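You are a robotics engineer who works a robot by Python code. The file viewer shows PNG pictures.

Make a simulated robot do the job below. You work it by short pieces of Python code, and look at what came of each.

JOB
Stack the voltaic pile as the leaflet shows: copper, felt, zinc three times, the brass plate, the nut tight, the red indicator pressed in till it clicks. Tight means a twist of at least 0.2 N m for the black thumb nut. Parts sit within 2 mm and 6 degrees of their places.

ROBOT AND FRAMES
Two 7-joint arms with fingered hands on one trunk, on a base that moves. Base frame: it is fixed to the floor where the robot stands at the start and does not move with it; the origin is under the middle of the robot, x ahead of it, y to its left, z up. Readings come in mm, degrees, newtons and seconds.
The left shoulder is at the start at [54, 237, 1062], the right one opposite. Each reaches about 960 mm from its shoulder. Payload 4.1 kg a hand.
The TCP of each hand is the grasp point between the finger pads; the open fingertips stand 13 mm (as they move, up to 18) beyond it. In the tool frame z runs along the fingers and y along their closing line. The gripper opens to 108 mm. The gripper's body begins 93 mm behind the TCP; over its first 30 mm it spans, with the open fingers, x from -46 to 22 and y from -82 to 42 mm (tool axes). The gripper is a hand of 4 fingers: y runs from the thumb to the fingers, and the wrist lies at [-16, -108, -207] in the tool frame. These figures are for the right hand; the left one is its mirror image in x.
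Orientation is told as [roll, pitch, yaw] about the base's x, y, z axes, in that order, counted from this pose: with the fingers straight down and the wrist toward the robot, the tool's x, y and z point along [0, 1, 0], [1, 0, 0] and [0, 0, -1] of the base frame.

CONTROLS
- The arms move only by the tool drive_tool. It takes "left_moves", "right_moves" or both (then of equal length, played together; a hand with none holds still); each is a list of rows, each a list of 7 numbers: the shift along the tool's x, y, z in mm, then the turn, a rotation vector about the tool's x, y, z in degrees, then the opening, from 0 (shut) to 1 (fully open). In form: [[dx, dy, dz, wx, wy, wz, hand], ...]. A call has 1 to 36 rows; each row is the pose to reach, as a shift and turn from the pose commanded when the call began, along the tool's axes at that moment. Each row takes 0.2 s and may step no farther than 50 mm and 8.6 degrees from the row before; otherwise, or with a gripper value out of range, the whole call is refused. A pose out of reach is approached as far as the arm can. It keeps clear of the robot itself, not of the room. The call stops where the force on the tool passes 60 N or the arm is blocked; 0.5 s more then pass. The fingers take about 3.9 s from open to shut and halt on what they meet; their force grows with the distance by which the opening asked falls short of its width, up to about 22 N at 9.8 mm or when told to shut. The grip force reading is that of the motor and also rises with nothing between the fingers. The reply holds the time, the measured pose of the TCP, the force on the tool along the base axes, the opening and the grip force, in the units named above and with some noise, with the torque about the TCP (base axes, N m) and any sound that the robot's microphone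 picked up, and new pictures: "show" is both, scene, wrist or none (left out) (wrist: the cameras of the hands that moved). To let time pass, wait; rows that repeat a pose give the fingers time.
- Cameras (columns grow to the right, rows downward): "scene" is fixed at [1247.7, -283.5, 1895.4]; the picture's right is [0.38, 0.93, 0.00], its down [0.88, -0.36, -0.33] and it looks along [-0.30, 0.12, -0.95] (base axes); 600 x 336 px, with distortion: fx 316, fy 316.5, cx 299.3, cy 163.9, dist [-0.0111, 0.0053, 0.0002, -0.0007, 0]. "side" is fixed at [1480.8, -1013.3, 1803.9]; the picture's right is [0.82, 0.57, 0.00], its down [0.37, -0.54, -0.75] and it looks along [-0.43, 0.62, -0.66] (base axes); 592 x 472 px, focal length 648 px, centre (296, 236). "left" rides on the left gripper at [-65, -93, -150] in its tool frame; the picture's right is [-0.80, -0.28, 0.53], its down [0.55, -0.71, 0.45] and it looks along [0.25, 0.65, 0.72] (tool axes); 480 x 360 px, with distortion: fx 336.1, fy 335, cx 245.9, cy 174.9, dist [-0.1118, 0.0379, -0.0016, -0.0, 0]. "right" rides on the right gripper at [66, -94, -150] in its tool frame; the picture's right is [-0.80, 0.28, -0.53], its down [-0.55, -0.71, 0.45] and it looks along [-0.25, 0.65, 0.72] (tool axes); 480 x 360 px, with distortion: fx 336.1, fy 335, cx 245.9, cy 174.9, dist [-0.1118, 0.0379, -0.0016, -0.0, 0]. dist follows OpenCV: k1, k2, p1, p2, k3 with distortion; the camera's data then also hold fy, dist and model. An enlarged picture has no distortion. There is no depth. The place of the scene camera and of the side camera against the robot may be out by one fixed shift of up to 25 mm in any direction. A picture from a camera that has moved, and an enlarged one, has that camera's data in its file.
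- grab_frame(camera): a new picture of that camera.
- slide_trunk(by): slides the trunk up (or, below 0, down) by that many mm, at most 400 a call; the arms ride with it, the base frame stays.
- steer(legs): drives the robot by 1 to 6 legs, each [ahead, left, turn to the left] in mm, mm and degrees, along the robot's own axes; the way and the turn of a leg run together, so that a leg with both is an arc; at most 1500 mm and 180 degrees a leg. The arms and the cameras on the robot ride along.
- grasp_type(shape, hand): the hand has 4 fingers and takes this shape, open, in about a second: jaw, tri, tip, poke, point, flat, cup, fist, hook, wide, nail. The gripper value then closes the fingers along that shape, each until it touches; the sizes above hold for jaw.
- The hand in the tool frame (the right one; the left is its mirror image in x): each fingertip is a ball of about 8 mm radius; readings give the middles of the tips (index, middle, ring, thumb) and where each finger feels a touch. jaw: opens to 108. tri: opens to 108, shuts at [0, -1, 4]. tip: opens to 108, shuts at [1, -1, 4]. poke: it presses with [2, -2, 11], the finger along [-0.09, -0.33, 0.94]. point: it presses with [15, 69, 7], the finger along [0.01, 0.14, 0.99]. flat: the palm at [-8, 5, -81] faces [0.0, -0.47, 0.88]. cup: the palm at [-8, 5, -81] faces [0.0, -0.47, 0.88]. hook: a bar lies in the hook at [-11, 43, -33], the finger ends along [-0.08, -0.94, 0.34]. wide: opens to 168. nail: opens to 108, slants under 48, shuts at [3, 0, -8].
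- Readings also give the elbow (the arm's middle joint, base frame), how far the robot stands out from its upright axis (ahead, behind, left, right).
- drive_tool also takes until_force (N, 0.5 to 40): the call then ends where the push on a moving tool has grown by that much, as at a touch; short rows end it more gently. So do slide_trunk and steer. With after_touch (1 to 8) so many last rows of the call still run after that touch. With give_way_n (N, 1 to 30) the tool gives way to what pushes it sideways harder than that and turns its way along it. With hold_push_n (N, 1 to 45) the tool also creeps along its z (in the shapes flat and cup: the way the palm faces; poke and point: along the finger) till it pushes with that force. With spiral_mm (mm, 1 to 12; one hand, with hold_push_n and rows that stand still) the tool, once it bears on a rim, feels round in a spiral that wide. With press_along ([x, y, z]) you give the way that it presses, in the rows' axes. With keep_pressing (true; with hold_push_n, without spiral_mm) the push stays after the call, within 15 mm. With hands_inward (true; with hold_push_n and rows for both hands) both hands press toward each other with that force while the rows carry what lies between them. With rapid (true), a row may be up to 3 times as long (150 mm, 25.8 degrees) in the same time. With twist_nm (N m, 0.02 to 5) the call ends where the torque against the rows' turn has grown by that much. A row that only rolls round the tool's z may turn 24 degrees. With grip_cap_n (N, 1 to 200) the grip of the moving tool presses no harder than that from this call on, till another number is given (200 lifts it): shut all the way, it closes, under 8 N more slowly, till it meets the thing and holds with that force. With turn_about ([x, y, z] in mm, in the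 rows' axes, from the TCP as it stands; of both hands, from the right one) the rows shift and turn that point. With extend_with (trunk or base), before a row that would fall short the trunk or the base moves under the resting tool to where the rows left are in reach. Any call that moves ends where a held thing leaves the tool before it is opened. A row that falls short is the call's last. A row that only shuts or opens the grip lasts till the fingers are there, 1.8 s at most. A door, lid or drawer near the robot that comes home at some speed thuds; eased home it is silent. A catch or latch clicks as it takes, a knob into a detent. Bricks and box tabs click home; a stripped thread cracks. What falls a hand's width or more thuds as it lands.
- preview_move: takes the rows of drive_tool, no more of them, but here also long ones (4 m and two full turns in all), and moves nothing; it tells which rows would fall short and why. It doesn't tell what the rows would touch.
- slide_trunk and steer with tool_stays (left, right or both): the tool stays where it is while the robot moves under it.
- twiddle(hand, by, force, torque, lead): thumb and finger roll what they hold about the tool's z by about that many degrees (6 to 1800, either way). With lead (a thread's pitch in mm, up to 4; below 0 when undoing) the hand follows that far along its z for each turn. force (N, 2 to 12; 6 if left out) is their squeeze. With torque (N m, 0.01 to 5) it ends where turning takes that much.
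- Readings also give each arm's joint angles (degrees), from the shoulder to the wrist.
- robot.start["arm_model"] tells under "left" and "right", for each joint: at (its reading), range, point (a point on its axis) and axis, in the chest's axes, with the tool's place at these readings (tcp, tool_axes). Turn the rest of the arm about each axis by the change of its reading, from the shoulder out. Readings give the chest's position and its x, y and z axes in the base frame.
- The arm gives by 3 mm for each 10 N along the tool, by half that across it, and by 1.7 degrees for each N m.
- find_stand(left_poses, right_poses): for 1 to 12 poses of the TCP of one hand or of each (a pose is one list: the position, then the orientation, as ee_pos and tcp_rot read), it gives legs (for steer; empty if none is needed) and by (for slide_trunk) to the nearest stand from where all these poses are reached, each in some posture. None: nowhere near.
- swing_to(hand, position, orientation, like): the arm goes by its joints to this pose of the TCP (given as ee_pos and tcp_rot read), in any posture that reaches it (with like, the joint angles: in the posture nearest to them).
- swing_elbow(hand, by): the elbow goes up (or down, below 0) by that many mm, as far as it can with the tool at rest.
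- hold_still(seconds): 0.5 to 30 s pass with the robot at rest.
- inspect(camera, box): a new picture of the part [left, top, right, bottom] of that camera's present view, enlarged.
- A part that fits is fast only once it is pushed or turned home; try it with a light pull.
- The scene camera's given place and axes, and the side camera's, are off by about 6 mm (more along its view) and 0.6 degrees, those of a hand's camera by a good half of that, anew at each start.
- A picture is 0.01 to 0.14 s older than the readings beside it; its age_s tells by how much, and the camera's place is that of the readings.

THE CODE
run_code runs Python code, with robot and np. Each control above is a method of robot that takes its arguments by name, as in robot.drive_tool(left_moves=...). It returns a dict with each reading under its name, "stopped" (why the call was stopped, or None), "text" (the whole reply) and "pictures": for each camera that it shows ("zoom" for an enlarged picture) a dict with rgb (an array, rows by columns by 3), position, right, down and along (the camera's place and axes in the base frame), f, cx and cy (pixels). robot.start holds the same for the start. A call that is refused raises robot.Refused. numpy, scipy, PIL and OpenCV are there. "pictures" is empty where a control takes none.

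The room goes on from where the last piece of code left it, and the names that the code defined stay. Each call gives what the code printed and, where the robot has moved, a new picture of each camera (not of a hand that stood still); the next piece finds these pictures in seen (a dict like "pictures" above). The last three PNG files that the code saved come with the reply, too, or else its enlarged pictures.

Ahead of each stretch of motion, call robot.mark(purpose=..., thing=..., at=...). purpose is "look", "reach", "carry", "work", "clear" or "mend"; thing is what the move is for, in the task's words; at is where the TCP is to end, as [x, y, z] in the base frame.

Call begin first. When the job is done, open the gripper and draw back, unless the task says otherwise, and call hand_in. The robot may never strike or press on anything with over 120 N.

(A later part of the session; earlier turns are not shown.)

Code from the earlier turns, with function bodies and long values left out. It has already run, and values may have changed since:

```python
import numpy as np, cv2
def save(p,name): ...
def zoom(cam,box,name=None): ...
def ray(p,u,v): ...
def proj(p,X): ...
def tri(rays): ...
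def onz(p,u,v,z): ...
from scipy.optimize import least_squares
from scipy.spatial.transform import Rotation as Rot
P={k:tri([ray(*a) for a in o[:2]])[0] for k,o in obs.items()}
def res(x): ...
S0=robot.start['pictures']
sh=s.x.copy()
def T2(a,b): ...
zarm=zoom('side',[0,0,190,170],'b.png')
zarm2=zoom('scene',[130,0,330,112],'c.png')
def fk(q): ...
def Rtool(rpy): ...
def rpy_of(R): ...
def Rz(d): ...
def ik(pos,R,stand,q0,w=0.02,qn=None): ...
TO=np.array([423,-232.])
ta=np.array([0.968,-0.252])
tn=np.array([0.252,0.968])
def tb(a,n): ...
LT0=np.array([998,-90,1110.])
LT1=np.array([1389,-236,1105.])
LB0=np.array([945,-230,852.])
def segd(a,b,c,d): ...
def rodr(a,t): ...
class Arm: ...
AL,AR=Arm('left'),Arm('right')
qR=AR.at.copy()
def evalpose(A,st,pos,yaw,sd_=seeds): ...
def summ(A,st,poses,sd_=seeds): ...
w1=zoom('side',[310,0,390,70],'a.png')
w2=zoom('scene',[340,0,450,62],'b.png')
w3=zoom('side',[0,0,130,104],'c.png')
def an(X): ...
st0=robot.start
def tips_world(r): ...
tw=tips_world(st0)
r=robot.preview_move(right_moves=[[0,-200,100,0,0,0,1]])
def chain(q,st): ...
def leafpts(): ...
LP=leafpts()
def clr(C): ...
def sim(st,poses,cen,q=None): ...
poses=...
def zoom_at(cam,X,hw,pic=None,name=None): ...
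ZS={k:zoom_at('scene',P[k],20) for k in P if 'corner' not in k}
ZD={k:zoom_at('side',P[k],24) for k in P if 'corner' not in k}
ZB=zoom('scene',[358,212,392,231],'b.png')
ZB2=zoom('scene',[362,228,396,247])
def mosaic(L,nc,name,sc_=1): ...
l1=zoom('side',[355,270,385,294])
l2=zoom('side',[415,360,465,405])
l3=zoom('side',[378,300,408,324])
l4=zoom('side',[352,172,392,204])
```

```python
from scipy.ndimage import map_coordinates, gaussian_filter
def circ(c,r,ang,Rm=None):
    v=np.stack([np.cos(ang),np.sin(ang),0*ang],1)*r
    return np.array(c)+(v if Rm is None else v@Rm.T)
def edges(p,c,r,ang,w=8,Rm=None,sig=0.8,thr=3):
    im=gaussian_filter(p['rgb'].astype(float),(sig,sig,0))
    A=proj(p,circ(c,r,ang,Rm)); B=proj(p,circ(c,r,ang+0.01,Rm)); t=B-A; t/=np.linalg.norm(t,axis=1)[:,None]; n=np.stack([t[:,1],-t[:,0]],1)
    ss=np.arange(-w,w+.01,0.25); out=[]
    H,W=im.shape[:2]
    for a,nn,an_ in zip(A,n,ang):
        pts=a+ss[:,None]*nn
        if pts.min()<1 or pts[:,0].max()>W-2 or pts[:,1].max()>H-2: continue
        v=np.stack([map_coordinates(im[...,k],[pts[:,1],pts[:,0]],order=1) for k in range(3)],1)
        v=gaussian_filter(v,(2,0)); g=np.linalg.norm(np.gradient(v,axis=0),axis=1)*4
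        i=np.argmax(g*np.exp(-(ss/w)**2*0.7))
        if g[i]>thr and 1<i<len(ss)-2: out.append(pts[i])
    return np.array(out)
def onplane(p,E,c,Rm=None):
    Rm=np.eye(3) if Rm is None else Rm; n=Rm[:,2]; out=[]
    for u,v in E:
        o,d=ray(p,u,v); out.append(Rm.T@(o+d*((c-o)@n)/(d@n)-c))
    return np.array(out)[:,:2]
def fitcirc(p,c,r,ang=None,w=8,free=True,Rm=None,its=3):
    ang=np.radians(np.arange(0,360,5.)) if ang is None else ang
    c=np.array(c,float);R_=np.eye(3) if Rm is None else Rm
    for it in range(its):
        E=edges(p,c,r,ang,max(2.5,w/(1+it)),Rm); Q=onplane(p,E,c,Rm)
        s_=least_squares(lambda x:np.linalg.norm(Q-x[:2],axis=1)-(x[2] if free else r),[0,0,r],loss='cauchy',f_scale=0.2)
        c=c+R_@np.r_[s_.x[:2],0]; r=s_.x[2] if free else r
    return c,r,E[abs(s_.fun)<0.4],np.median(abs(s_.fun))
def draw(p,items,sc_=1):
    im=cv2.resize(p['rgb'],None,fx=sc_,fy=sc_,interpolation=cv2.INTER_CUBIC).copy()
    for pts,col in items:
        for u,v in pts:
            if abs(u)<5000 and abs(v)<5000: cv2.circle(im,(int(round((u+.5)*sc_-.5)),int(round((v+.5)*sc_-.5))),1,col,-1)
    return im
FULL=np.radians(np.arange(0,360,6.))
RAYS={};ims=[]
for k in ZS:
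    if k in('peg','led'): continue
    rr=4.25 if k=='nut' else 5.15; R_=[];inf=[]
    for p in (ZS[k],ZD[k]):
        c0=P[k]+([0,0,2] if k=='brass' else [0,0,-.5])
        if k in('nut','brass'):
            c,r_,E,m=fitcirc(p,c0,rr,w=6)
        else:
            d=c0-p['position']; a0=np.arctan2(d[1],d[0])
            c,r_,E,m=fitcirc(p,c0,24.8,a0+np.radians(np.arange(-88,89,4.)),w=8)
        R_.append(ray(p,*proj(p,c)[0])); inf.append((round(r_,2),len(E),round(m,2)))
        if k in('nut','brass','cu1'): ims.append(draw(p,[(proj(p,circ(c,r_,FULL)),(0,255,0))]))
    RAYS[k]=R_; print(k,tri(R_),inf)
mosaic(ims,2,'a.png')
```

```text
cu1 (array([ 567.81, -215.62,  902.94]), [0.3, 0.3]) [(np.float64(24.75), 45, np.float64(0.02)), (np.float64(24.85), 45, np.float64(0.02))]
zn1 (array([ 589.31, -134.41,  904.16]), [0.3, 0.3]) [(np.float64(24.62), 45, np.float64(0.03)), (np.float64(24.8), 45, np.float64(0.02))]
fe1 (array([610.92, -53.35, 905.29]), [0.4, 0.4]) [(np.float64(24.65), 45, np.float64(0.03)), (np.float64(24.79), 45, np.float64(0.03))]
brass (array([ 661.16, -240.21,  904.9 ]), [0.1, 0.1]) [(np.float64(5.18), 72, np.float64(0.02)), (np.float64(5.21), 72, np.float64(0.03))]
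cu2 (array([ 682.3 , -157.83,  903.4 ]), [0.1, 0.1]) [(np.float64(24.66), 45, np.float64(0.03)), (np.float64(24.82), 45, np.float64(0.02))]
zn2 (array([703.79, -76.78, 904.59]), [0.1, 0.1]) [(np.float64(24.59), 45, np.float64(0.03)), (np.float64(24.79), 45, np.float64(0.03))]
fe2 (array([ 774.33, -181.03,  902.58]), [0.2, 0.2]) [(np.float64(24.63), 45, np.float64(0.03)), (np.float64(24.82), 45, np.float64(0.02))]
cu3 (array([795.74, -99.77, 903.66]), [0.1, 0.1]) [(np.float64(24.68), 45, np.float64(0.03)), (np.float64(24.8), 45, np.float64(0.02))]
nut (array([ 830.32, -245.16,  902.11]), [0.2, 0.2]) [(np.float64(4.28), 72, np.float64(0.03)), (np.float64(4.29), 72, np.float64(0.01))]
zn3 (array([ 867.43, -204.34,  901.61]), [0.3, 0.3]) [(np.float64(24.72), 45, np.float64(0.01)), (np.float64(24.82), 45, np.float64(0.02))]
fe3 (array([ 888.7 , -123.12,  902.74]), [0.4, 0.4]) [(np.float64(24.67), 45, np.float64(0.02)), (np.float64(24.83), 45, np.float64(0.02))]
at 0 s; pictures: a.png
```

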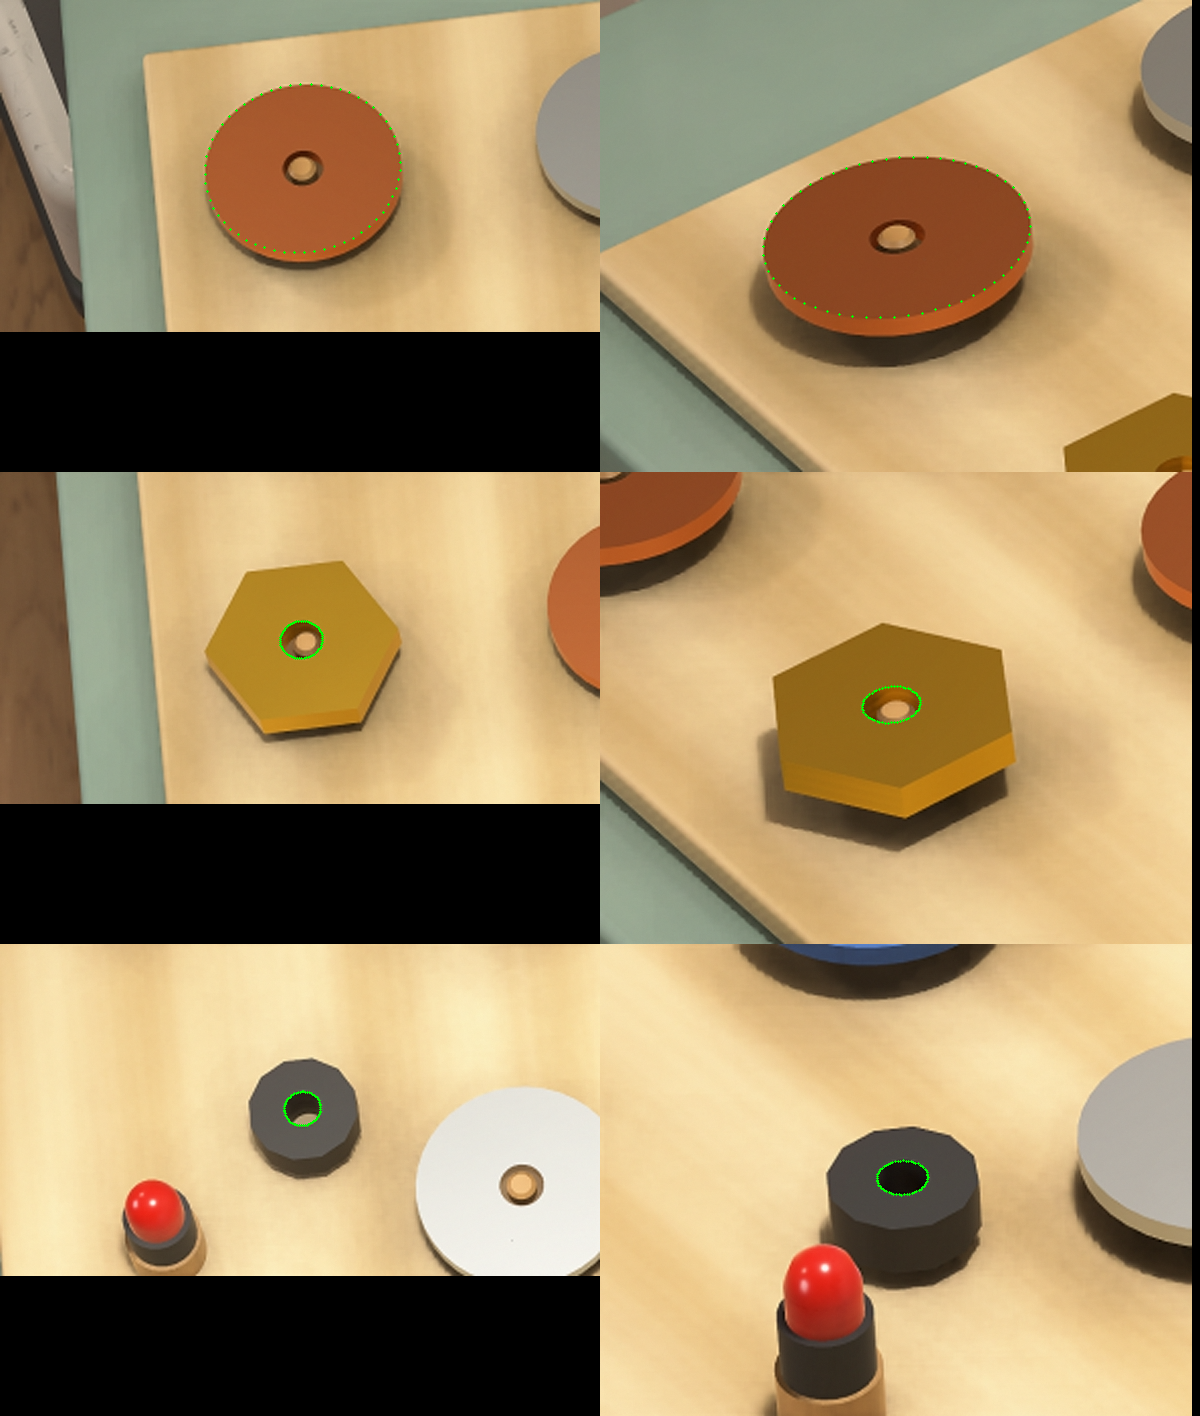

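```python
DISCS=['cu1','zn1','fe1','cu2','zn2','fe2','cu3','zn3','fe3']
OBS=[]
def axes(p): 
    M=np.array([p['right'],p['down'],p['along']],float).T; U,_,V=np.linalg.svd(M); return U@V
def addobs(cam,p,k,c,r=None,rtrue=None,epoch=0,sig=None):
    M=axes(p); x=M.T@(c-p['position'])
    OBS.append(dict(cam=cam,pos=np.array(p['position'],float),M=M,k=k,xy=x[:2]/x[2],depth=None if r is None else x[2]*rtrue/r,epoch=epoch,sig=sig))
def farang(p,c,lim=88):
    d=np.array(c)-p['position']; return np.arctan2(d[1],d[0])+np.radians(np.arange(-lim,lim+1,4.))
for k in RAYS:
    X=tri(RAYS[k])[0]; P[k]=X
    for cam,p in (('scene',ZS[k]),('side',ZD[k])):
        if k in DISCS:
            c,r_,E,m=fitcirc(p,X,24.8,farang(p,X)); addobs(cam,p,k,c,r_,25)
        else:
            c,r_,E,m=fitcirc(p,X,4.28 if k=='nut' else 5.2,w=5); addobs(cam,p,k,c)
# base features
c,r_,E,m=fitcirc(ZB,onz(ZB,294,177,900),20); print('plat',c,r_,len(E)); addobs('scene',ZB,'plat',c); cp=c;rp=r_
c,r_,E,m=fitcirc(ZB,onz(ZB,364,131,960),3.2,w=4); print('top',c,r_,len(E)); addobs('scene',ZB,'top',c); ct=c;rt=r_
c,r_,E,m=fitcirc(ZB2,onz(ZB2,292,188,892),9.2,w=5); print('sock',c,r_,len(E)); addobs('scene',ZB2,'sock',c); cs=c;rs=r_
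c,r_,E,m=fitcirc(ZB2,cs,4.5,w=5); print('sockhole',c,r_,len(E))
ims=[draw(ZB,[(proj(ZB,circ(cp,rp,FULL)),(0,255,0)),(proj(ZB,circ(ct,rt,FULL[::3])),(255,0,0))])]
for k in ['cu1','cu2','zn2','fe2','cu3','zn3','fe3']:
    X=P[k]+sh; p=zoom_at('right',X,45)
    c,r_,E,m=fitcirc(p,X,25,farang(p,X),w=16,its=4); print(k,c-P[k],round(r_,2),len(E),round(m,2)); addobs('right',p,k,c,r_,25)
    ims.append(draw(p,[(proj(p,circ(c,r_,FULL)),(0,255,0))]))
mosaic(ims,3,'a.png')
zf=zoom('side',[60,380,200,472]); print('foot',an(onz(zf,468,155,-sh[2])+sh))
```

```text
plat [1198.22   -7.93  900.  ] 19.979538994747816 71
top [1198.58   -8.    960.  ] 3.013134369353928 72
sock [1248.97  -18.13  892.  ] 9.050866402499866 72
sockhole [1248.97  -18.12  892.  ] 4.52216134786586 72
cu1 [ -9.93   9.52 -31.86] 24.87 45 0.03
cu2 [-10.75  10.49 -31.86] 24.82 44 0.03
zn2 [-12.72  10.81 -31.86] 24.77 39 0.02
fe2 [ -9.75  10.9  -31.86] 24.82 45 0.03
cu3 [-11.77  11.27 -31.86] 24.77 45 0.03
zn3 [ -8.26  11.1  -31.86] 24.88 45 0.02
fe3 [-10.5   11.75 -31.86] 24.78 45 0.03
foot [11. 17. -0.]
at 0 s; pictures: a.png
```

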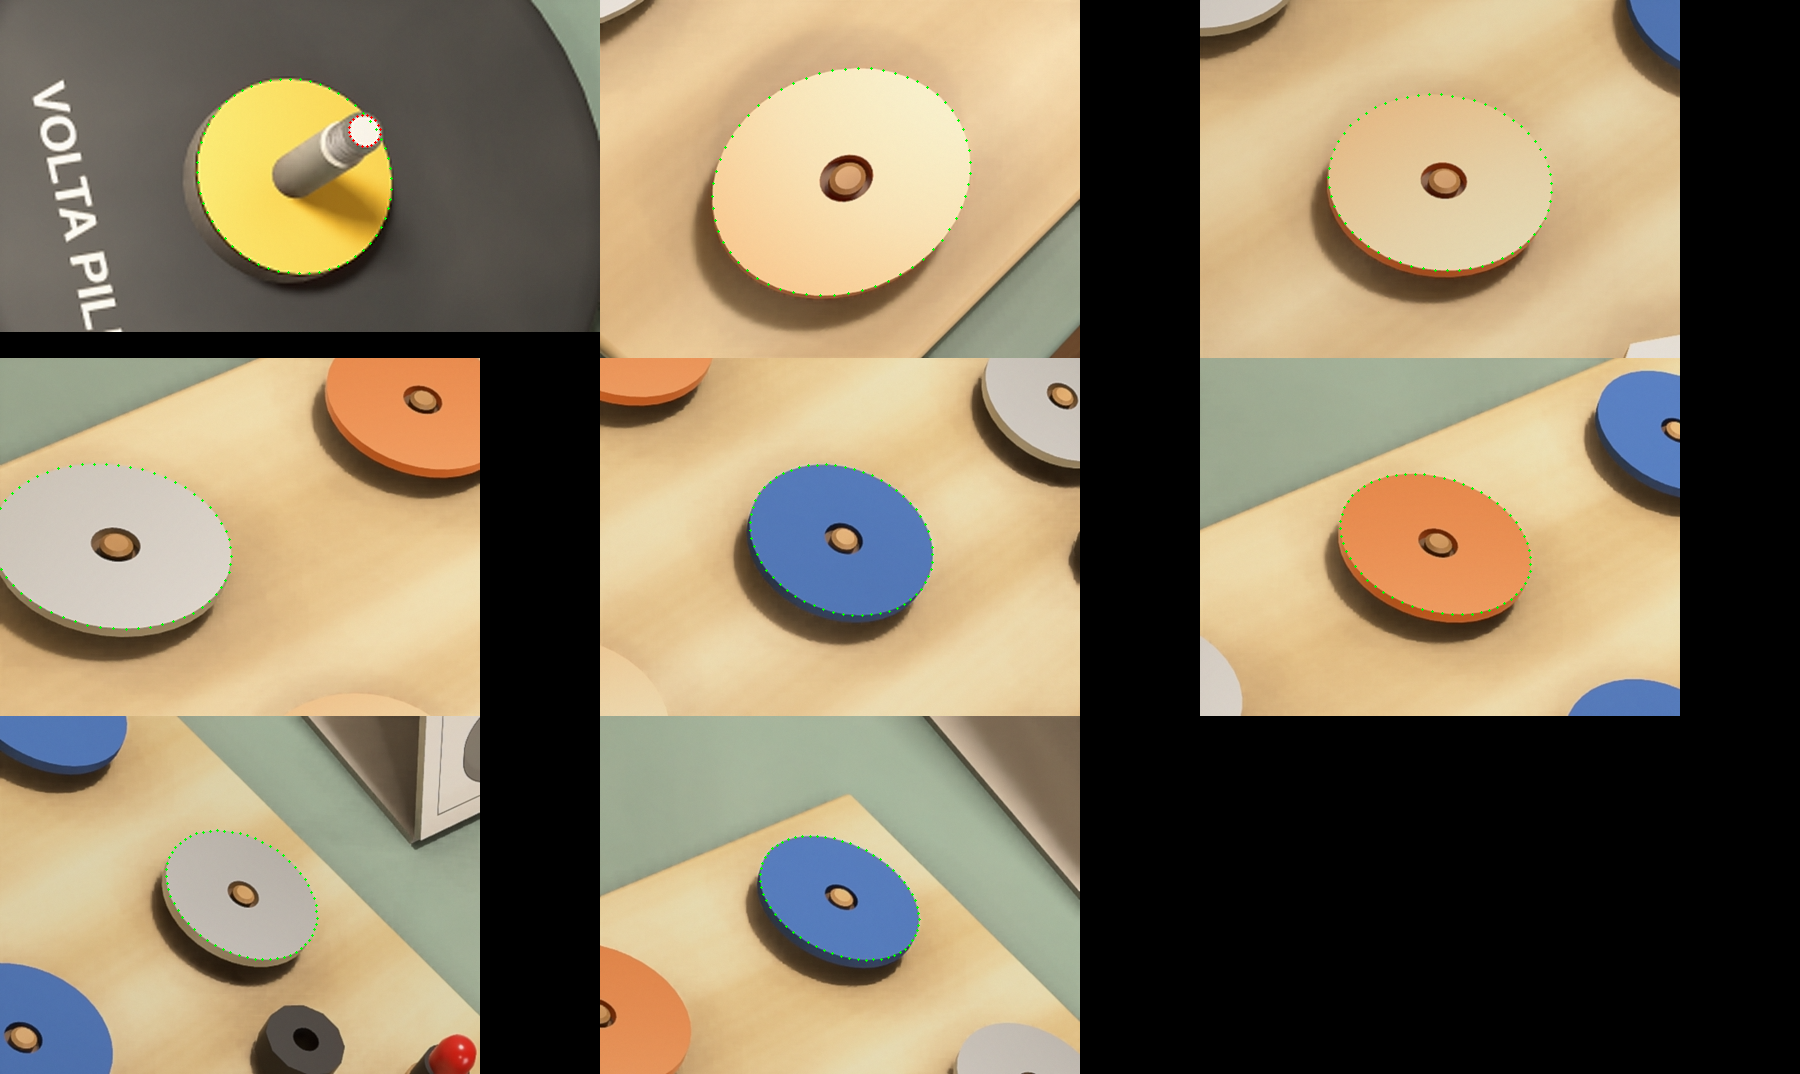

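```python
robot.mark(purpose='reach',thing='copper disc',at=[886,-41,1478])
r=robot.slide_trunk(by=340); print(r['text'])
if not r['stopped']:
    r=robot.steer(legs=[[-33,-1039,97.4]]); print(r['text'])
last=r
```

```text
t: 4.8
left_ee_pos: [74.1, 195.3, 694.0]
left_tcp_rot: [-23.6, 41.0, 30.2]
left_ft_force: [-0.4, 0.5, 0.2]
left_wrist_torque: [-0.01, 0.01, 0.0]
left_width: 107.6
left_finger_force: 0.1
left_shape: jaw
left_fingertips: [[-8.7, 60.9, 3.9], [10.5, 62.5, 3.8], [28.1, 61.1, -0.2], [6.8, -60.0, 2.2]]
left_joint angles: [-47.5, 7.5, -14.2, 106.5, 21.2, -52.6, 35.9]
left_elbow: [-202.4, 251.7, 1115.6]
right_ee_pos: [559.0, -291.9, 1477.6]
right_tcp_rot: [0.2, 0.1, 0.0]
right_ft_force: [-0.2, -0.6, -0.2]
right_wrist_torque: [0.01, 0.05, -0.01]
right_width: 108.0
right_finger_force: 0.1
right_shape: jaw
right_fingertips: [[8.7, 61.2, 3.9], [-10.2, 62.3, 4.1], [-27.7, 61.8, -0.2], [-7.1, -61.2, 1.4]]
right_joint angles: [79.8, 75.2, -29.7, 100.3, -98.6, 102.8, -140.2]
right_elbow: [307.7, -539.6, 1492.8]
trunk travel left (down, up): [-902.0, 38.0]
robot x, y, heading: [-0.9, -4.2, 0.0]
stands out: [641.0, 289.0, 350.0, 622.0]
chest position: [2.5, -2.1, 1393.0]
chest axes: [[1.0, 0.0, -0.0015], [0.0, 1.0, 0.001], [0.0015, -0.001, 1.0]]
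t: 10.9
left_ee_pos: [468.6, -570.2, 693.3]
left_tcp_rot: [-23.5, 41.0, 129.2]
left_ft_force: [0.1, -1.6, 0.0]
left_wrist_torque: [-0.03, 0.0, 0.0]
left_width: 107.6
left_finger_force: 0.1
left_shape: jaw
left_fingertips: [[-8.7, 60.9, 3.9], [10.5, 62.5, 3.8], [28.1, 61.1, -0.2], [6.8, -60.0, 2.2]]
left_joint angles: [-47.4, 7.5, -14.2, 106.5, 21.2, -52.6, 35.9]
left_elbow: [457.8, -851.0, 1112.9]
right_ee_pos: [875.4, -16.4, 1476.9]
right_tcp_rot: [0.1, 0.0, 98.9]
right_ft_force: [0.4, 1.0, 0.8]
right_wrist_torque: [0.0, 0.01, 0.02]
right_width: 108.0
right_finger_force: 0.0
right_shape: jaw
right_fingertips: [[8.7, 61.2, 3.9], [-10.2, 62.3, 4.1], [-27.7, 61.8, -0.2], [-7.1, -61.2, 1.4]]
right_joint angles: [79.9, 75.1, -29.8, 100.2, -98.7, 102.8, -140.2]
right_elbow: [1156.7, -228.7, 1493.4]
trunk travel left (down, up): [-901.0, 39.0]
robot x, y, heading: [672.0, -615.1, 98.9]
stands out: [641.0, 289.0, 350.0, 622.0]
chest position: [675.0, -612.2, 1394.3]
chest axes: [[-0.1549, 0.9879, -0.0015], [-0.9879, -0.1549, 0.0013], [0.001, 0.0017, 1.0]]
cut short: leg 1
at 11 s; pictures: scene, right, left, side
```

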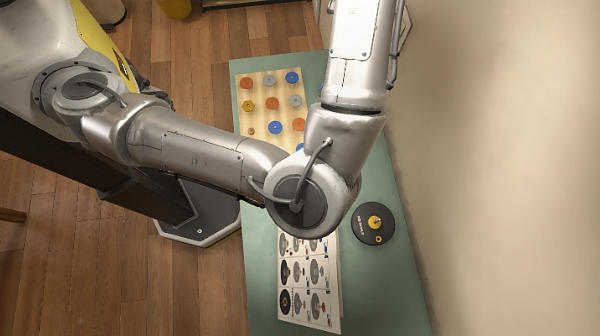

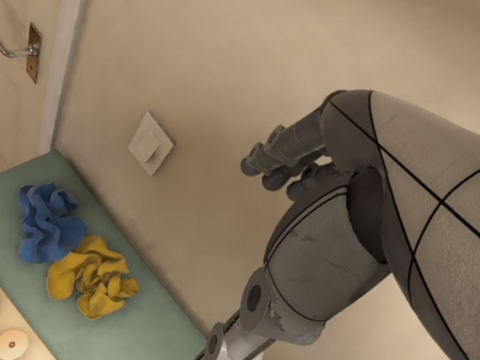

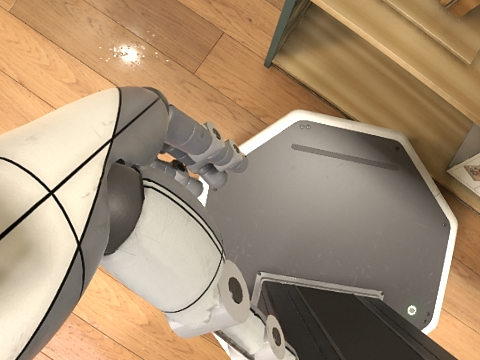

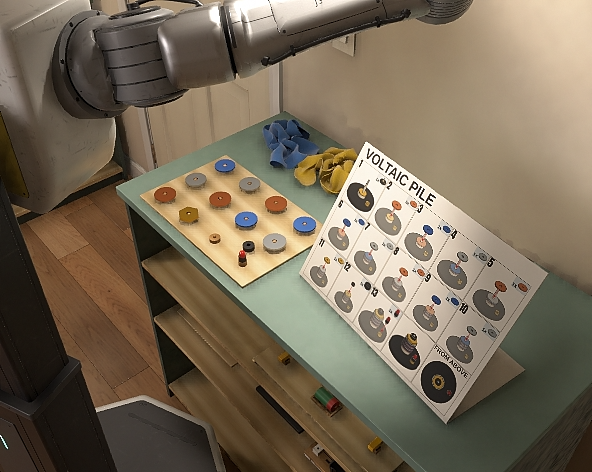

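```python
print(r['stopped'],r.get('cut short'),[k for k in r if 'sound' in k])
zoom('left',[320,80,480,200],'a.png'); zoom('side',[130,340,330,472],'b.png'); zoom('scene',[190,170,290,250],'c.png')
for k in ('cu1','fe3'):
    p=zoom_at('side',P[k],24); c,r_,E,m=fitcirc(p,P[k],24.8,farang(p,P[k])); c0=fitcirc(ZD[k],P[k],24.8,farang(p,P[k]))[0]; print(k,c-c0)
```

```text
None leg 1 []
cu1 [-0.01  0.01  0.  ]
fe3 [-0.13  0.06  0.  ]
at 11 s; pictures: a.png, b.png, c.png
```

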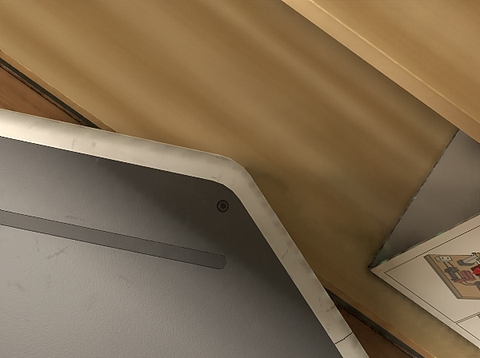

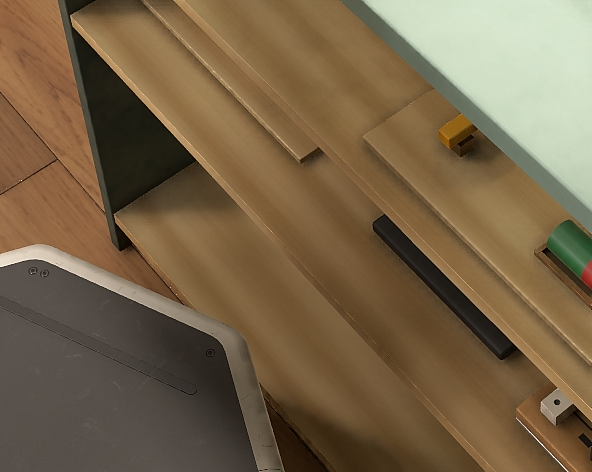

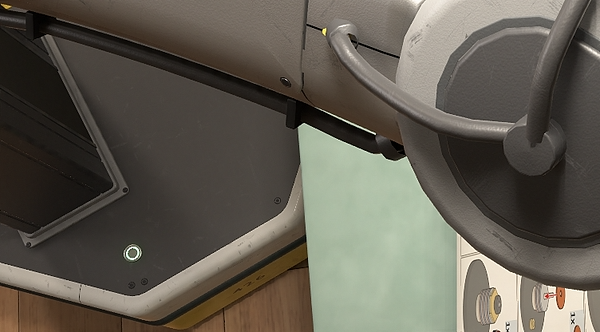

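```python
ST=(675,-612.2,98.9,339.3)
for k in DISCS+['brass','nut','led']:
    s_=k+': '
    for yaw in (0,15,30,45,60,75,90):
        o=np.array([ST[0],ST[1],1055+ST[3]]); out=[]
        for dz in (8,70):
            m=AR.manifold(Rz(ST[2]).T@(P[k]+sh+[0,0,dz]-o),Rz(ST[2]).T@Rtool([0,0,yaw]),[np.array([65,40,-105,100,-145,85,-35.])])
            sw=[AR.swivel(q) for q in m if 0<q[5]<112 and q[4]>-161]
            out.append('%.0f..%.0f'%(min(sw),max(sw)) if sw else '-')
        s_+=f' [{yaw}] '+'/'.join(out)
    print(s_)
```

```text
cu1:  [0] 31..100/20..96 [15] 26..102/18..94 [30] 21..102/10..91 [45] 19..103/9..93 [60] 17..109/11..98 [75] 14..104/9..103 [90] 12..99/6..103
zn1:  [0] 30..102/24..92 [15] 30..103/19..93 [30] 24..104/18..94 [45] 23..111/12..100 [60] 15..107/10..106 [75] 13..103/1..107 [90] 4..98/-1..107
fe1:  [0] 36..112/29..94 [15] 30..115/24..95 [30] 24..112/23..102 [45] 23..110/18..113 [60] 16..107/16..110 [75] 14..103/8..107 [90] 12..98/7..108
cu2:  [0] 27..101/22..91 [15] 27..97/22..92 [30] 20..102/15..92 [45] 18..107/13..92 [60] 16..102/5..101 [75] 8..97/3..105 [90] 6..85/1..100
zn2:  [0] 27..102/26..93 [15] 26..103/21..93 [30] 24..109/20..98 [45] 17..105/18..104 [60] 15..101/10..109 [75] 14..96/9..104 [90] 7..90/9..103
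fe2:  [0] 28..96/24..87 [15] 27..97/22..87 [30] 20..97/15..87 [45] 18..105/13..91 [60] 16..95/11..102 [75] 13..78/8..92 [90] 10..50/6..79
cu3:  [0] 27..98/27..88 [15] 25..102/21..93 [30] 24..107/20..93 [45] 16..102/18..105 [60] 14..97/10..105 [75] 13..86/9..98 [90] 12..69/9..105
zn3:  [0] 25..92/27..88 [15] 24..92/20..84 [30] 22..99/18..86 [45] 19..93/15..92 [60] 16..72/12..89 [75] 11..33/7..63 [90] -/-
fe3:  [0] 25..98/26..89 [15] 23..102/20..89 [30] 21..105/18..96 [45] 19..95/16..102 [60] 11..80/14..95 [75] 9..55/12..91 [90] -/57..117
brass:  [0] 25..100/19..95 [15] 24..96/15..92 [30] 18..97/7..90 [45] 16..97/6..87 [60] 14..102/2..91 [75] 12..101/6..95 [90] 10..85/-2..99
nut:  [0] 27..97/23..88 [15] 26..92/22..84 [30] 25..92/15..83 [45] 18..95/13..81 [60] 21..83/10..91 [75] 16..55/11..74 [90] -/-
led:  [0] 29..95/23..89 [15] 24..91/17..85 [30] 23..86/12..82 [45] 22..85/11..76 [60] 19..82/8..72 [75] 18..51/7..66 [90] -/-
at 11 s; pictures: none, as the robot has not moved
```

```python
from scipy.interpolate import PchipInterpolator
CMD=dict(p=np.array(last['right_ee_pos'],float),R=Rtool(last['right_tcp_rot']),g=1.0)
def brief(r):
    q=np.array(r['right_joint angles'])
    print('t',r['t'],'pos',r['right_ee_pos'],'rot',r['right_tcp_rot'],'F',r['right_ft_force'],'T',r['right_wrist_torque'],'w',r['right_width'],'ff',r['right_finger_force'],'stopped',r['stopped'])
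    print('   cmd',CMD['p'],rpy_of(CMD['R']),'q',np.round(q),'sw %.0f'%AR.swivel(q),'clr',clr(chain(q,ST)),'tips',r['right_fingertips'])
    known=set(robot.start.keys())
    ex={k:v for k,v in r.items() if k not in known and not k.startswith('left')}
    if ex: print('   ',ex)
def path(wps,v=40,w=7.5,ease=True,nmin=1):
    # wps: (pos, yaw or rpy, opening)
    K=[np.r_[CMD['p'],rpy_of(CMD['R']),CMD['g']]]
    for pos,o,g in wps:
        o=K[-1][3:6] if o is None else ([0,0,o] if np.isscalar(o) else o)
        K.append(np.r_[pos,o,K[-1][6] if g is None else g])
    K=np.array(K); d=np.maximum(np.maximum(np.linalg.norm(np.diff(K[:,:3],axis=0),axis=1)/v,np.linalg.norm(np.diff(K[:,3:6],axis=0),axis=1)/w),1e-3)
    f=PchipInterpolator(np.r_[0,np.cumsum(d)],K); D=f(np.linspace(0,d.sum(),400))
    dd=np.maximum(np.maximum(np.linalg.norm(np.diff(D[:,:3],axis=0),axis=1)/v,np.linalg.norm(np.diff(D[:,3:6],axis=0),axis=1)/w),1e-9); S=np.r_[0,np.cumsum(dd)]
    n=max(nmin,int(np.ceil(S[-1])))
    while True:
        i=np.arange(n); wt=np.minimum(1,np.minimum(i+0.6,n-i-0.4)/2.2) if ease else np.ones(n)
        if S[-1]*wt.max()/wt.sum()<=1 and (not ease or S[-1]*wt[0]/wt.sum()<=0.35): break
        n+=1
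    s_=np.cumsum(wt)/wt.sum()*S[-1]
    return np.stack([np.interp(s_,S,D[:,j]) for j in range(7)],1)
def torows(A):
    return [[float(x) for x in np.r_[CMD['R'].T@(a[:3]-CMD['p']),Rot.from_matrix(CMD['R'].T@Rtool(a[3:6])).as_rotvec(degrees=True),np.clip(a[6],0,1)]] for a in A]
def play(A,quiet=False,**kw):
    global last
    r=robot.drive_tool(right_moves=torows(A),**kw); last=r
    CMD.update(p=np.array(A[-1][:3],float),R=Rtool(A[-1][3:6]),g=float(A[-1][6]))
    if r['stopped'] or np.linalg.norm(CMD['p']-r['right_ee_pos'])>4:
        CMD.update(p=np.array(r['right_ee_pos'],float),R=Rtool(r['right_tcp_rot'])); print('   (commanded pose reset to the measured one)')
    if not quiet: brief(r)
    return r
def go(wps,v=40,w=7.5,ease=True,nmin=1,**kw): return play(path(wps,v,w,ease,nmin),**kw)
def prev(A): print(robot.preview_move(right_moves=torows(A))['text'])
robot.mark(purpose='reach',thing='copper disc',at=[785,-89,878])
r=robot.grasp_type(shape='tri',hand='right'); brief(r)
A=path([([800,-75,1120],50,0.75)]); print(len(A)); prev(A)
r=play(A)
```

```text
t 11.8 pos [875.6, -16.2, 1477.2] rot [0.0, 0.0, 98.9] F [0.0, 0.2, 0.0] T [-0.01, -0.01, 0.01] w 105.4 ff 0.1 stopped None
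   cmd [ 875.4  -16.4 1476.9] [ 0.1  0.  98.9] q [  80.   75.  -30.  100.  -99.  103. -140.] sw 111 clr [393, 394, 396, 585, 459] tips [[10.5, 61.2, 4.1], [-10.2, 62.3, 4.1], [-27.2, -8.5, -57.6], [-7.1, -61.2, 1.4]]
12
every row is in reach
right fingertips at the last pose, as now bent (base frame): [[830.0, -24.0, 1118.0], [846.0, -36.0, 1118.0], [814.0, -101.0, 1179.0], [765.0, -129.0, 1120.0]]
t 15.5 pos [798.0, -76.3, 1121.5] rot [0.1, 0.2, 49.8] F [0.1, 0.0, 0.0] T [-0.02, -0.02, -0.04] w 80.1 ff 0.0 stopped None
   cmd [ 800.  -75. 1120.] [ 0.  0. 50.] q [  80.   56.  -82.  121. -121.  103.  -49.] sw 76 clr [321, 319, 299, 347, 208] tips [[8.9, 47.7, 4.5], [-9.6, 47.4, 4.0], [-27.2, -8.7, -60.2], [-5.0, -47.6, 3.0]]
    {"right joints allow a turn about the tool's z of": [250.0, -90.0]}
at 15 s; pictures: scene, right, side
```

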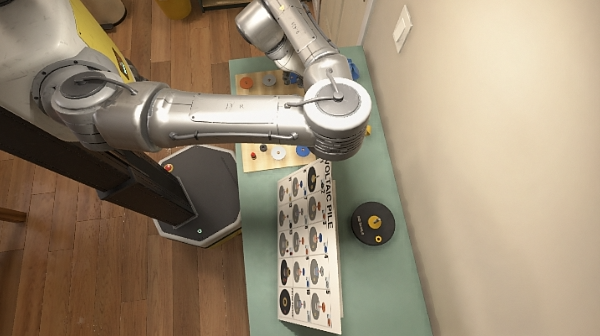

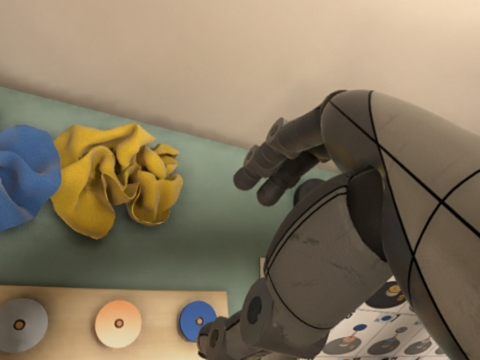

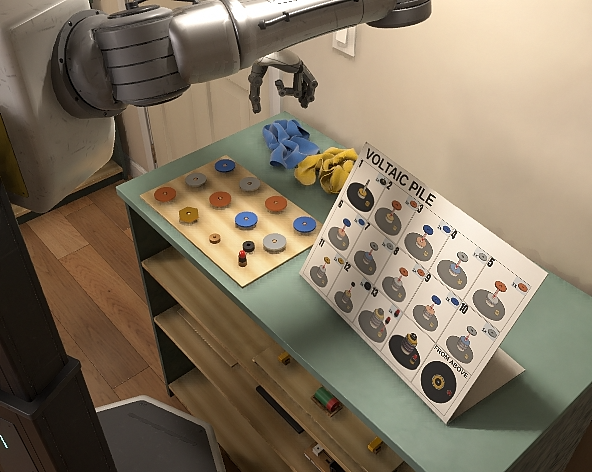

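```python
W={k:P[k]+sh for k in P}
VIEW=[0]
def look_discs(keys,name=None,w=16):
    VIEW[0]+=1
    pic=robot.grab_frame(camera='right')['pictures']['right']; ims=[]
    for k in keys:
        X=W[k]; dep=(X-pic['position'])@pic['along']
        p=zoom_at('right',X,max(42,336*25/dep*1.7),pic)
        c,r_,E,m=fitcirc(p,X,25,farang(p,X),w=w,its=4); print(k,c,c-X,round(r_,2),len(E),round(m,2),p['position'])
        if len(E)>=28: addobs('right',p,k,c,r_,25,epoch=VIEW[0])
        ims.append(draw(p,[(proj(p,circ(c,r_,FULL)),(0,255,0))]))
    if name: mosaic(ims,3,name)
look_discs(['zn2','cu3','fe3'],'a.png',w=24)
rr=robot.grab_frame(camera='right'); print(rr.keys(), rr['text'])
```

```text
zn2 [694.6  -71.2  872.73] [ 0.43 -4.84  0.  ] 24.82 34 0.01 [ 688.8 -106.9 1271.5]
cu3 [787.4 -94.  871.8] [ 1.28 -4.65  0.  ] 24.86 45 0.01 [ 688.8 -106.9 1271.5]
fe3 [ 883.6  -115.13  870.88] [ 4.52 -2.43  0.  ] 22.17 25 0.18 [ 688.8 -106.9 1271.5]
dict_keys(['stopped', 'text', 'taken', 'pictures']) taken
at 15 s; pictures: a.png
```

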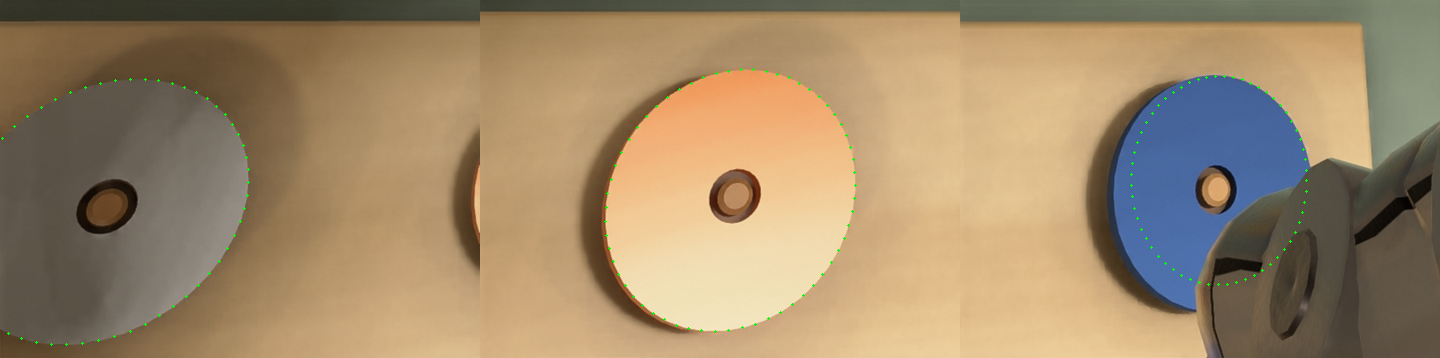

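```python
for k in W: W[k]=W[k]+[0,-2,0]
r=go([([785.5,-90,925],20,0.6)])
pic=robot.grab_frame(camera='right')['pictures']['right']
save(draw(pic,[(proj(pic,circ(W[k],25,FULL)),(0,255,0)) for k in DISCS],2),'a.png')
zoom('side',[225,140,335,230],'b.png')
```

```text
(commanded pose reset to the measured one)
t 17.3 pos [782.9, -93.4, 927.3] rot [-0.1, -0.2, 20.0] F [-0.9, 1.1, 0.1] T [0.06, 0.02, -0.04] w 63.8 ff 0.0 stopped None
   cmd [782.9 -93.4 927.3] [-0.1 -0.2 20. ] q [  66.   37.  -92.   96. -124.  100.  -22.] sw 78 clr [189, 176, 164, 310, 194] tips [[8.8, 39.4, 3.6], [-9.9, 39.9, 3.9], [-27.2, -8.7, -60.2], [-4.0, -39.4, 2.9]]
    {"right joints allow a turn about the tool's z of": [270.0, -200.0]}
at 17 s; pictures: scene, right, side, a.png, b.png
```

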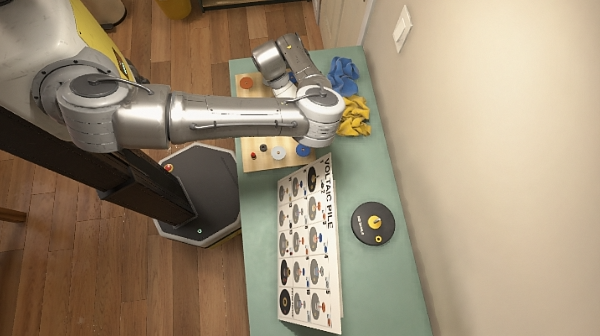

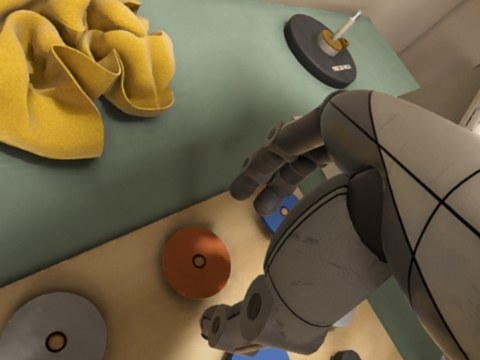

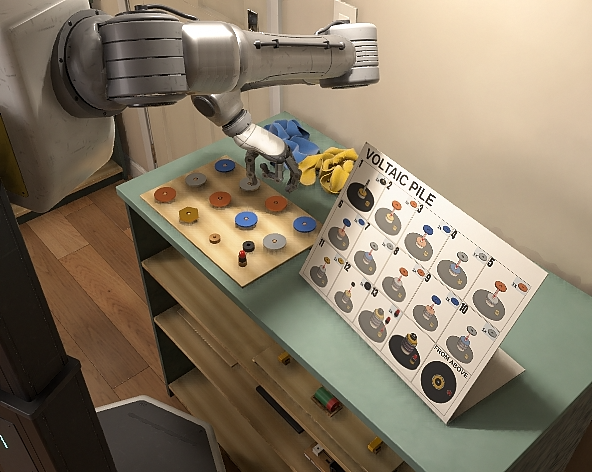

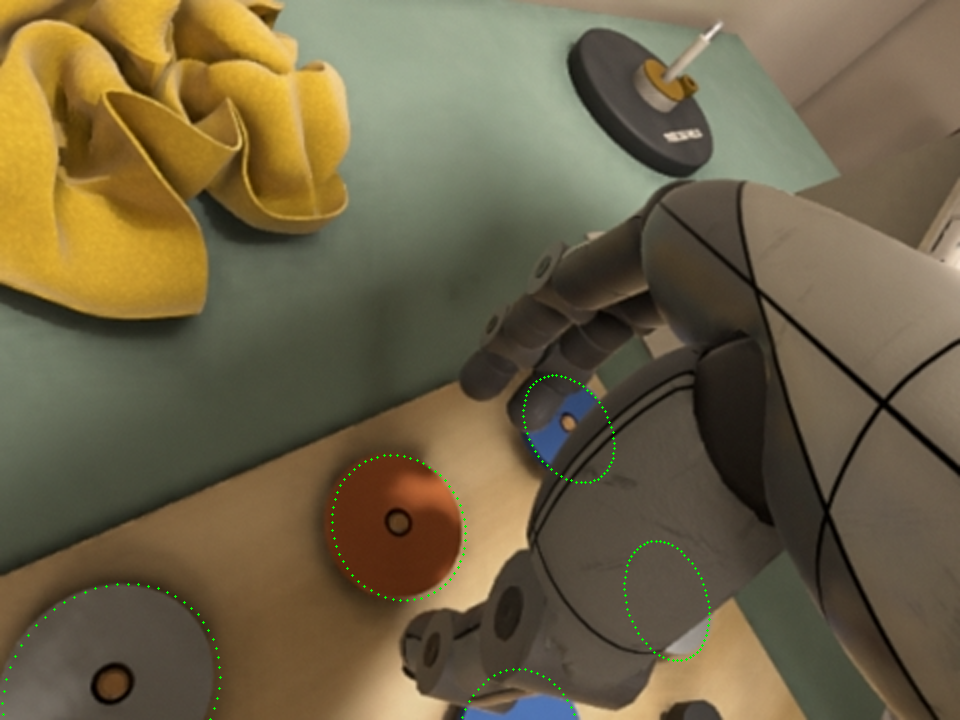

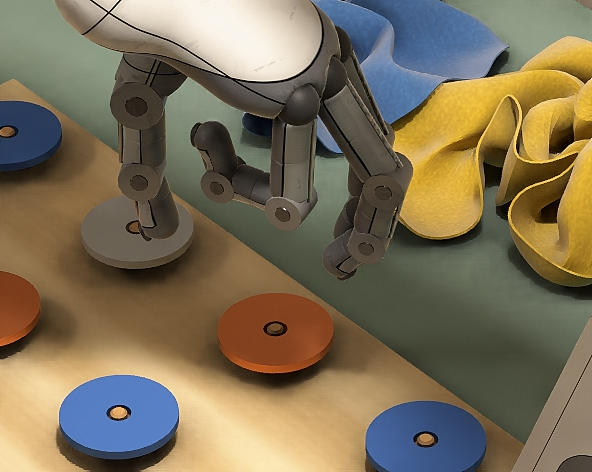

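```python
look_discs(['zn2','cu3'],'a.png',w=14)
zp=zoom('right',[300,0,380,60],'b.png')
big=cv2.resize(zp['rgb'],None,fx=2,fy=2,interpolation=cv2.INTER_CUBIC); save(big,'b.png')
```

```text
zn2 [693.28 -67.36 872.73] [-0.89  1.    0.  ] 24.65 37 0.02 [ 672.9  -63.2 1076.3]
cu3 [785.79 -90.17 871.8 ] [-0.34  1.18  0.  ] 24.73 45 0.03 [ 672.9  -63.2 1076.3]
at 17 s; pictures: a.png, b.png
```

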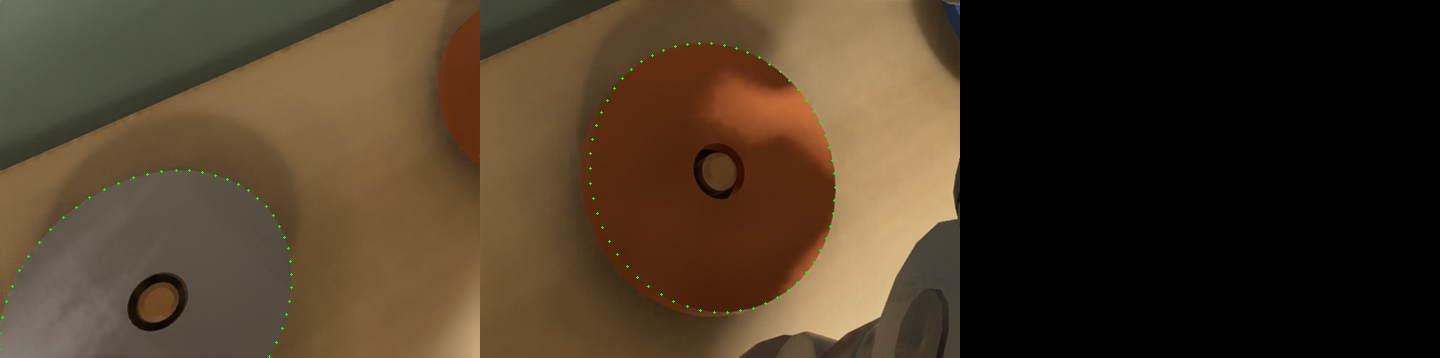

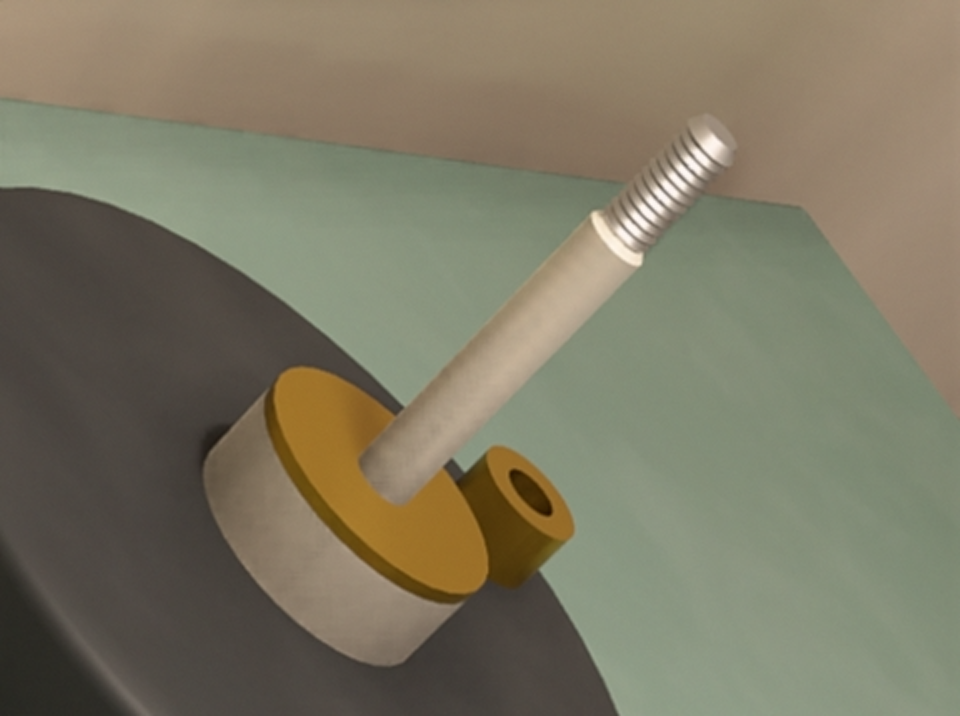

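```python
c,r_,E,m=fitcirc(zp,onz(zp,190,240.3,885),20,w=2.5); print(c,r_,len(E)); addobs('right',zp,'plat',c,epoch=VIEW[0]); it1=(proj(zp,circ(c,r_,FULL)),(0,255,0))
c,r_,E,m=fitcirc(zp,onz(zp,265,246,880),4.5,w=3); print(c,r_,len(E)); addobs('right',zp,'sock',c,epoch=VIEW[0])
c=onz(zp,357,66.8,948); print(c); addobs('right',zp,'top',c,epoch=VIEW[0])
W['plat']=np.array([1190,-2,885.]);W['top']=np.array([1190,-2,945.]);W['sock']=np.array([1240,-12,880.])
def bundle(verbose=True,odo=(4,0.3)):
    keys=sorted({o['k'] for o in OBS}); eps=sorted({o['epoch'] for o in OBS if o['cam']=='right'})
    n0=25; ne=len(eps)*6
    def unpack(x): return {k:W[k]+x[n0+ne+3*i:n0+ne+3*i+3] for i,k in enumerate(keys)}
    def f(x):
        X=unpack(x); r=[]
        Rs={'scene':rodv(x[3:6]),'side':rodv(x[9:12]),'he':rodv(x[18:21])}; Re=[rodv(x[n0+6*i+3:n0+6*i+6]) for i in range(len(eps))]; Ro=rodv([0,0,x[23]])
        for o in OBS:
            if o['cam']=='right':
                i=eps.index(o['epoch']); M=Re[i]@o['M']; pos=o['pos']+x[n0+6*i:n0+6*i+3]+M@x[15:18]; M=M@Rs['he']
                if o['epoch']==0: pos=Ro@(pos-[700,-200,0])+[700+x[21],-200+x[22],0]; M=Ro@M
            else:
                j=0 if o['cam']=='scene' else 6; pos=o['pos']+x[j:j+3]+x[12:15]; M=o['M']@Rs[o['cam']]
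            c=M.T@(X[o['k']]-pos); r+=list((c[:2]/c[2]-o['xy'])*c[2]/(o['sig'] or 0.15))
            if o['depth']: r.append((c[2]/(o['depth']*(1+x[24]/100))-1)/0.003)
        zs=np.array([X[k][2] for k in DISCS]); r+=list((zs-zs.mean())/0.05); r+=list((X['plat']-X['top'])[:2]/0.05)
        sg=np.r_[[6]*3,[.6]*3,[6]*3,[.6]*3,[14]*3,[2.5]*3,[.3]*3,odo[0],odo[0],odo[1],0.5,([.3]*3+[.08]*3)*len(eps)]
        return np.r_[r,x[:n0+ne]/sg]
    s_=least_squares(f,np.zeros(n0+ne+3*len(keys)),loss='soft_l1',f_scale=2); x=s_.x; sd_=np.sqrt(np.diag(np.linalg.pinv(s_.jac.T@s_.jac)))
    X=unpack(x)
    if verbose:
        print('cost',s_.cost,len(s_.fun)-len(x),'max',abs(s_.fun).max()); print('scene',x[:6],'side',x[6:12],'common',x[12:15]); print('he',x[15:21],sd_[15:21],'odo',x[21:24],'scale',x[24])
        for i,k in enumerate(keys): print(k,X[k],sd_[n0+ne+3*i:n0+ne+3*i+3])
    return x,X
def rodv(v): return Rot.from_rotvec(np.array(v,float),degrees=True).as_matrix()
def fix(p,cam='right'):
    q=dict(p); M=axes(p)
    if cam=='right': q['position']=p['position']+M@BX[15:18]; M=M@rodv(BX[18:21])
    else: j=0 if cam=='scene' else 6; q['position']=p['position']+BX[j:j+3]+BX[12:15]; M=M@rodv(BX[j+3:j+6])
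    q['right'],q['down'],q['along']=M.T; return q
BX,X_=bundle()
def ball(p,c,r=8):
    d=c-p['position']; d/=np.linalg.norm(d); a=np.cross(d,[0,0,1.]); a/=np.linalg.norm(a); return proj(p,circ(c,r,FULL,np.array([a,np.cross(d,a),d]).T))
z=fix(zoom('right',[160,160,340,350])); z2_=fix(zoom('side',[240,165,305,217]),'side')
mosaic([draw(q,[(ball(q,t),(0,255,0)) for t in tips_world(last)],s_) for q,s_ in((z,2),(z2_,1.5))],2,'a.png')
```

```text
[1181.25    0.46  885.  ] 19.474976221375123 67
[1233.86   -9.74  880.  ] 4.301397256028888 72
[1158.51   -1.92  948.  ]
cost 8.35496476192906 76 max 1.2575829275612782
scene [-1.35 -1.81 -1.08 -0.22  0.21 -0.22] side [ 1.01  3.13 -1.5  -0.44 -0.13 -0.09] common [ -1.85   6.97 -16.15]
he [ 2.33 -1.67  2.12  0.12  0.04  0.38] [1.98 1.84 2.26 0.15 0.14 0.19] odo [-1.28 -1.93  0.05] scale -0.02484256805215405
brass [ 656.31 -232.94  872.83] [1.72 1.53 2.95]
cu1 [ 561.81 -208.22  870.15] [1.74 1.63 2.93]
cu2 [ 676.71 -149.32  870.16] [1.57 1.47 2.93]
cu3 [790.77 -90.13 870.16] [1.48 1.46 2.93]
fe1 [603.23 -43.15 870.16] [1.57 1.55 2.93]
fe2 [ 769.95 -172.67  870.15] [1.57 1.47 2.93]
fe3 [ 885.1  -113.7   870.16] [1.52 1.58 2.93]
nut [ 827.19 -237.65  870.99] [1.69 1.56 2.95]
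plat [1199.56    0.69  881.39] [1.84 2.4  3.1 ]
sock [1250.48  -10.43  877.39] [1.92 2.57 3.15]
top [1199.56    0.71  940.  ] [1.84 2.4  3.05]
zn1 [ 582.41 -125.69  870.16] [1.62 1.57 2.93]
zn2 [697.48 -66.79 870.16] [1.49 1.44 2.93]
zn3 [ 864.31 -196.22  870.15] [1.62 1.57 2.93]
at 17 s; pictures: a.png
```

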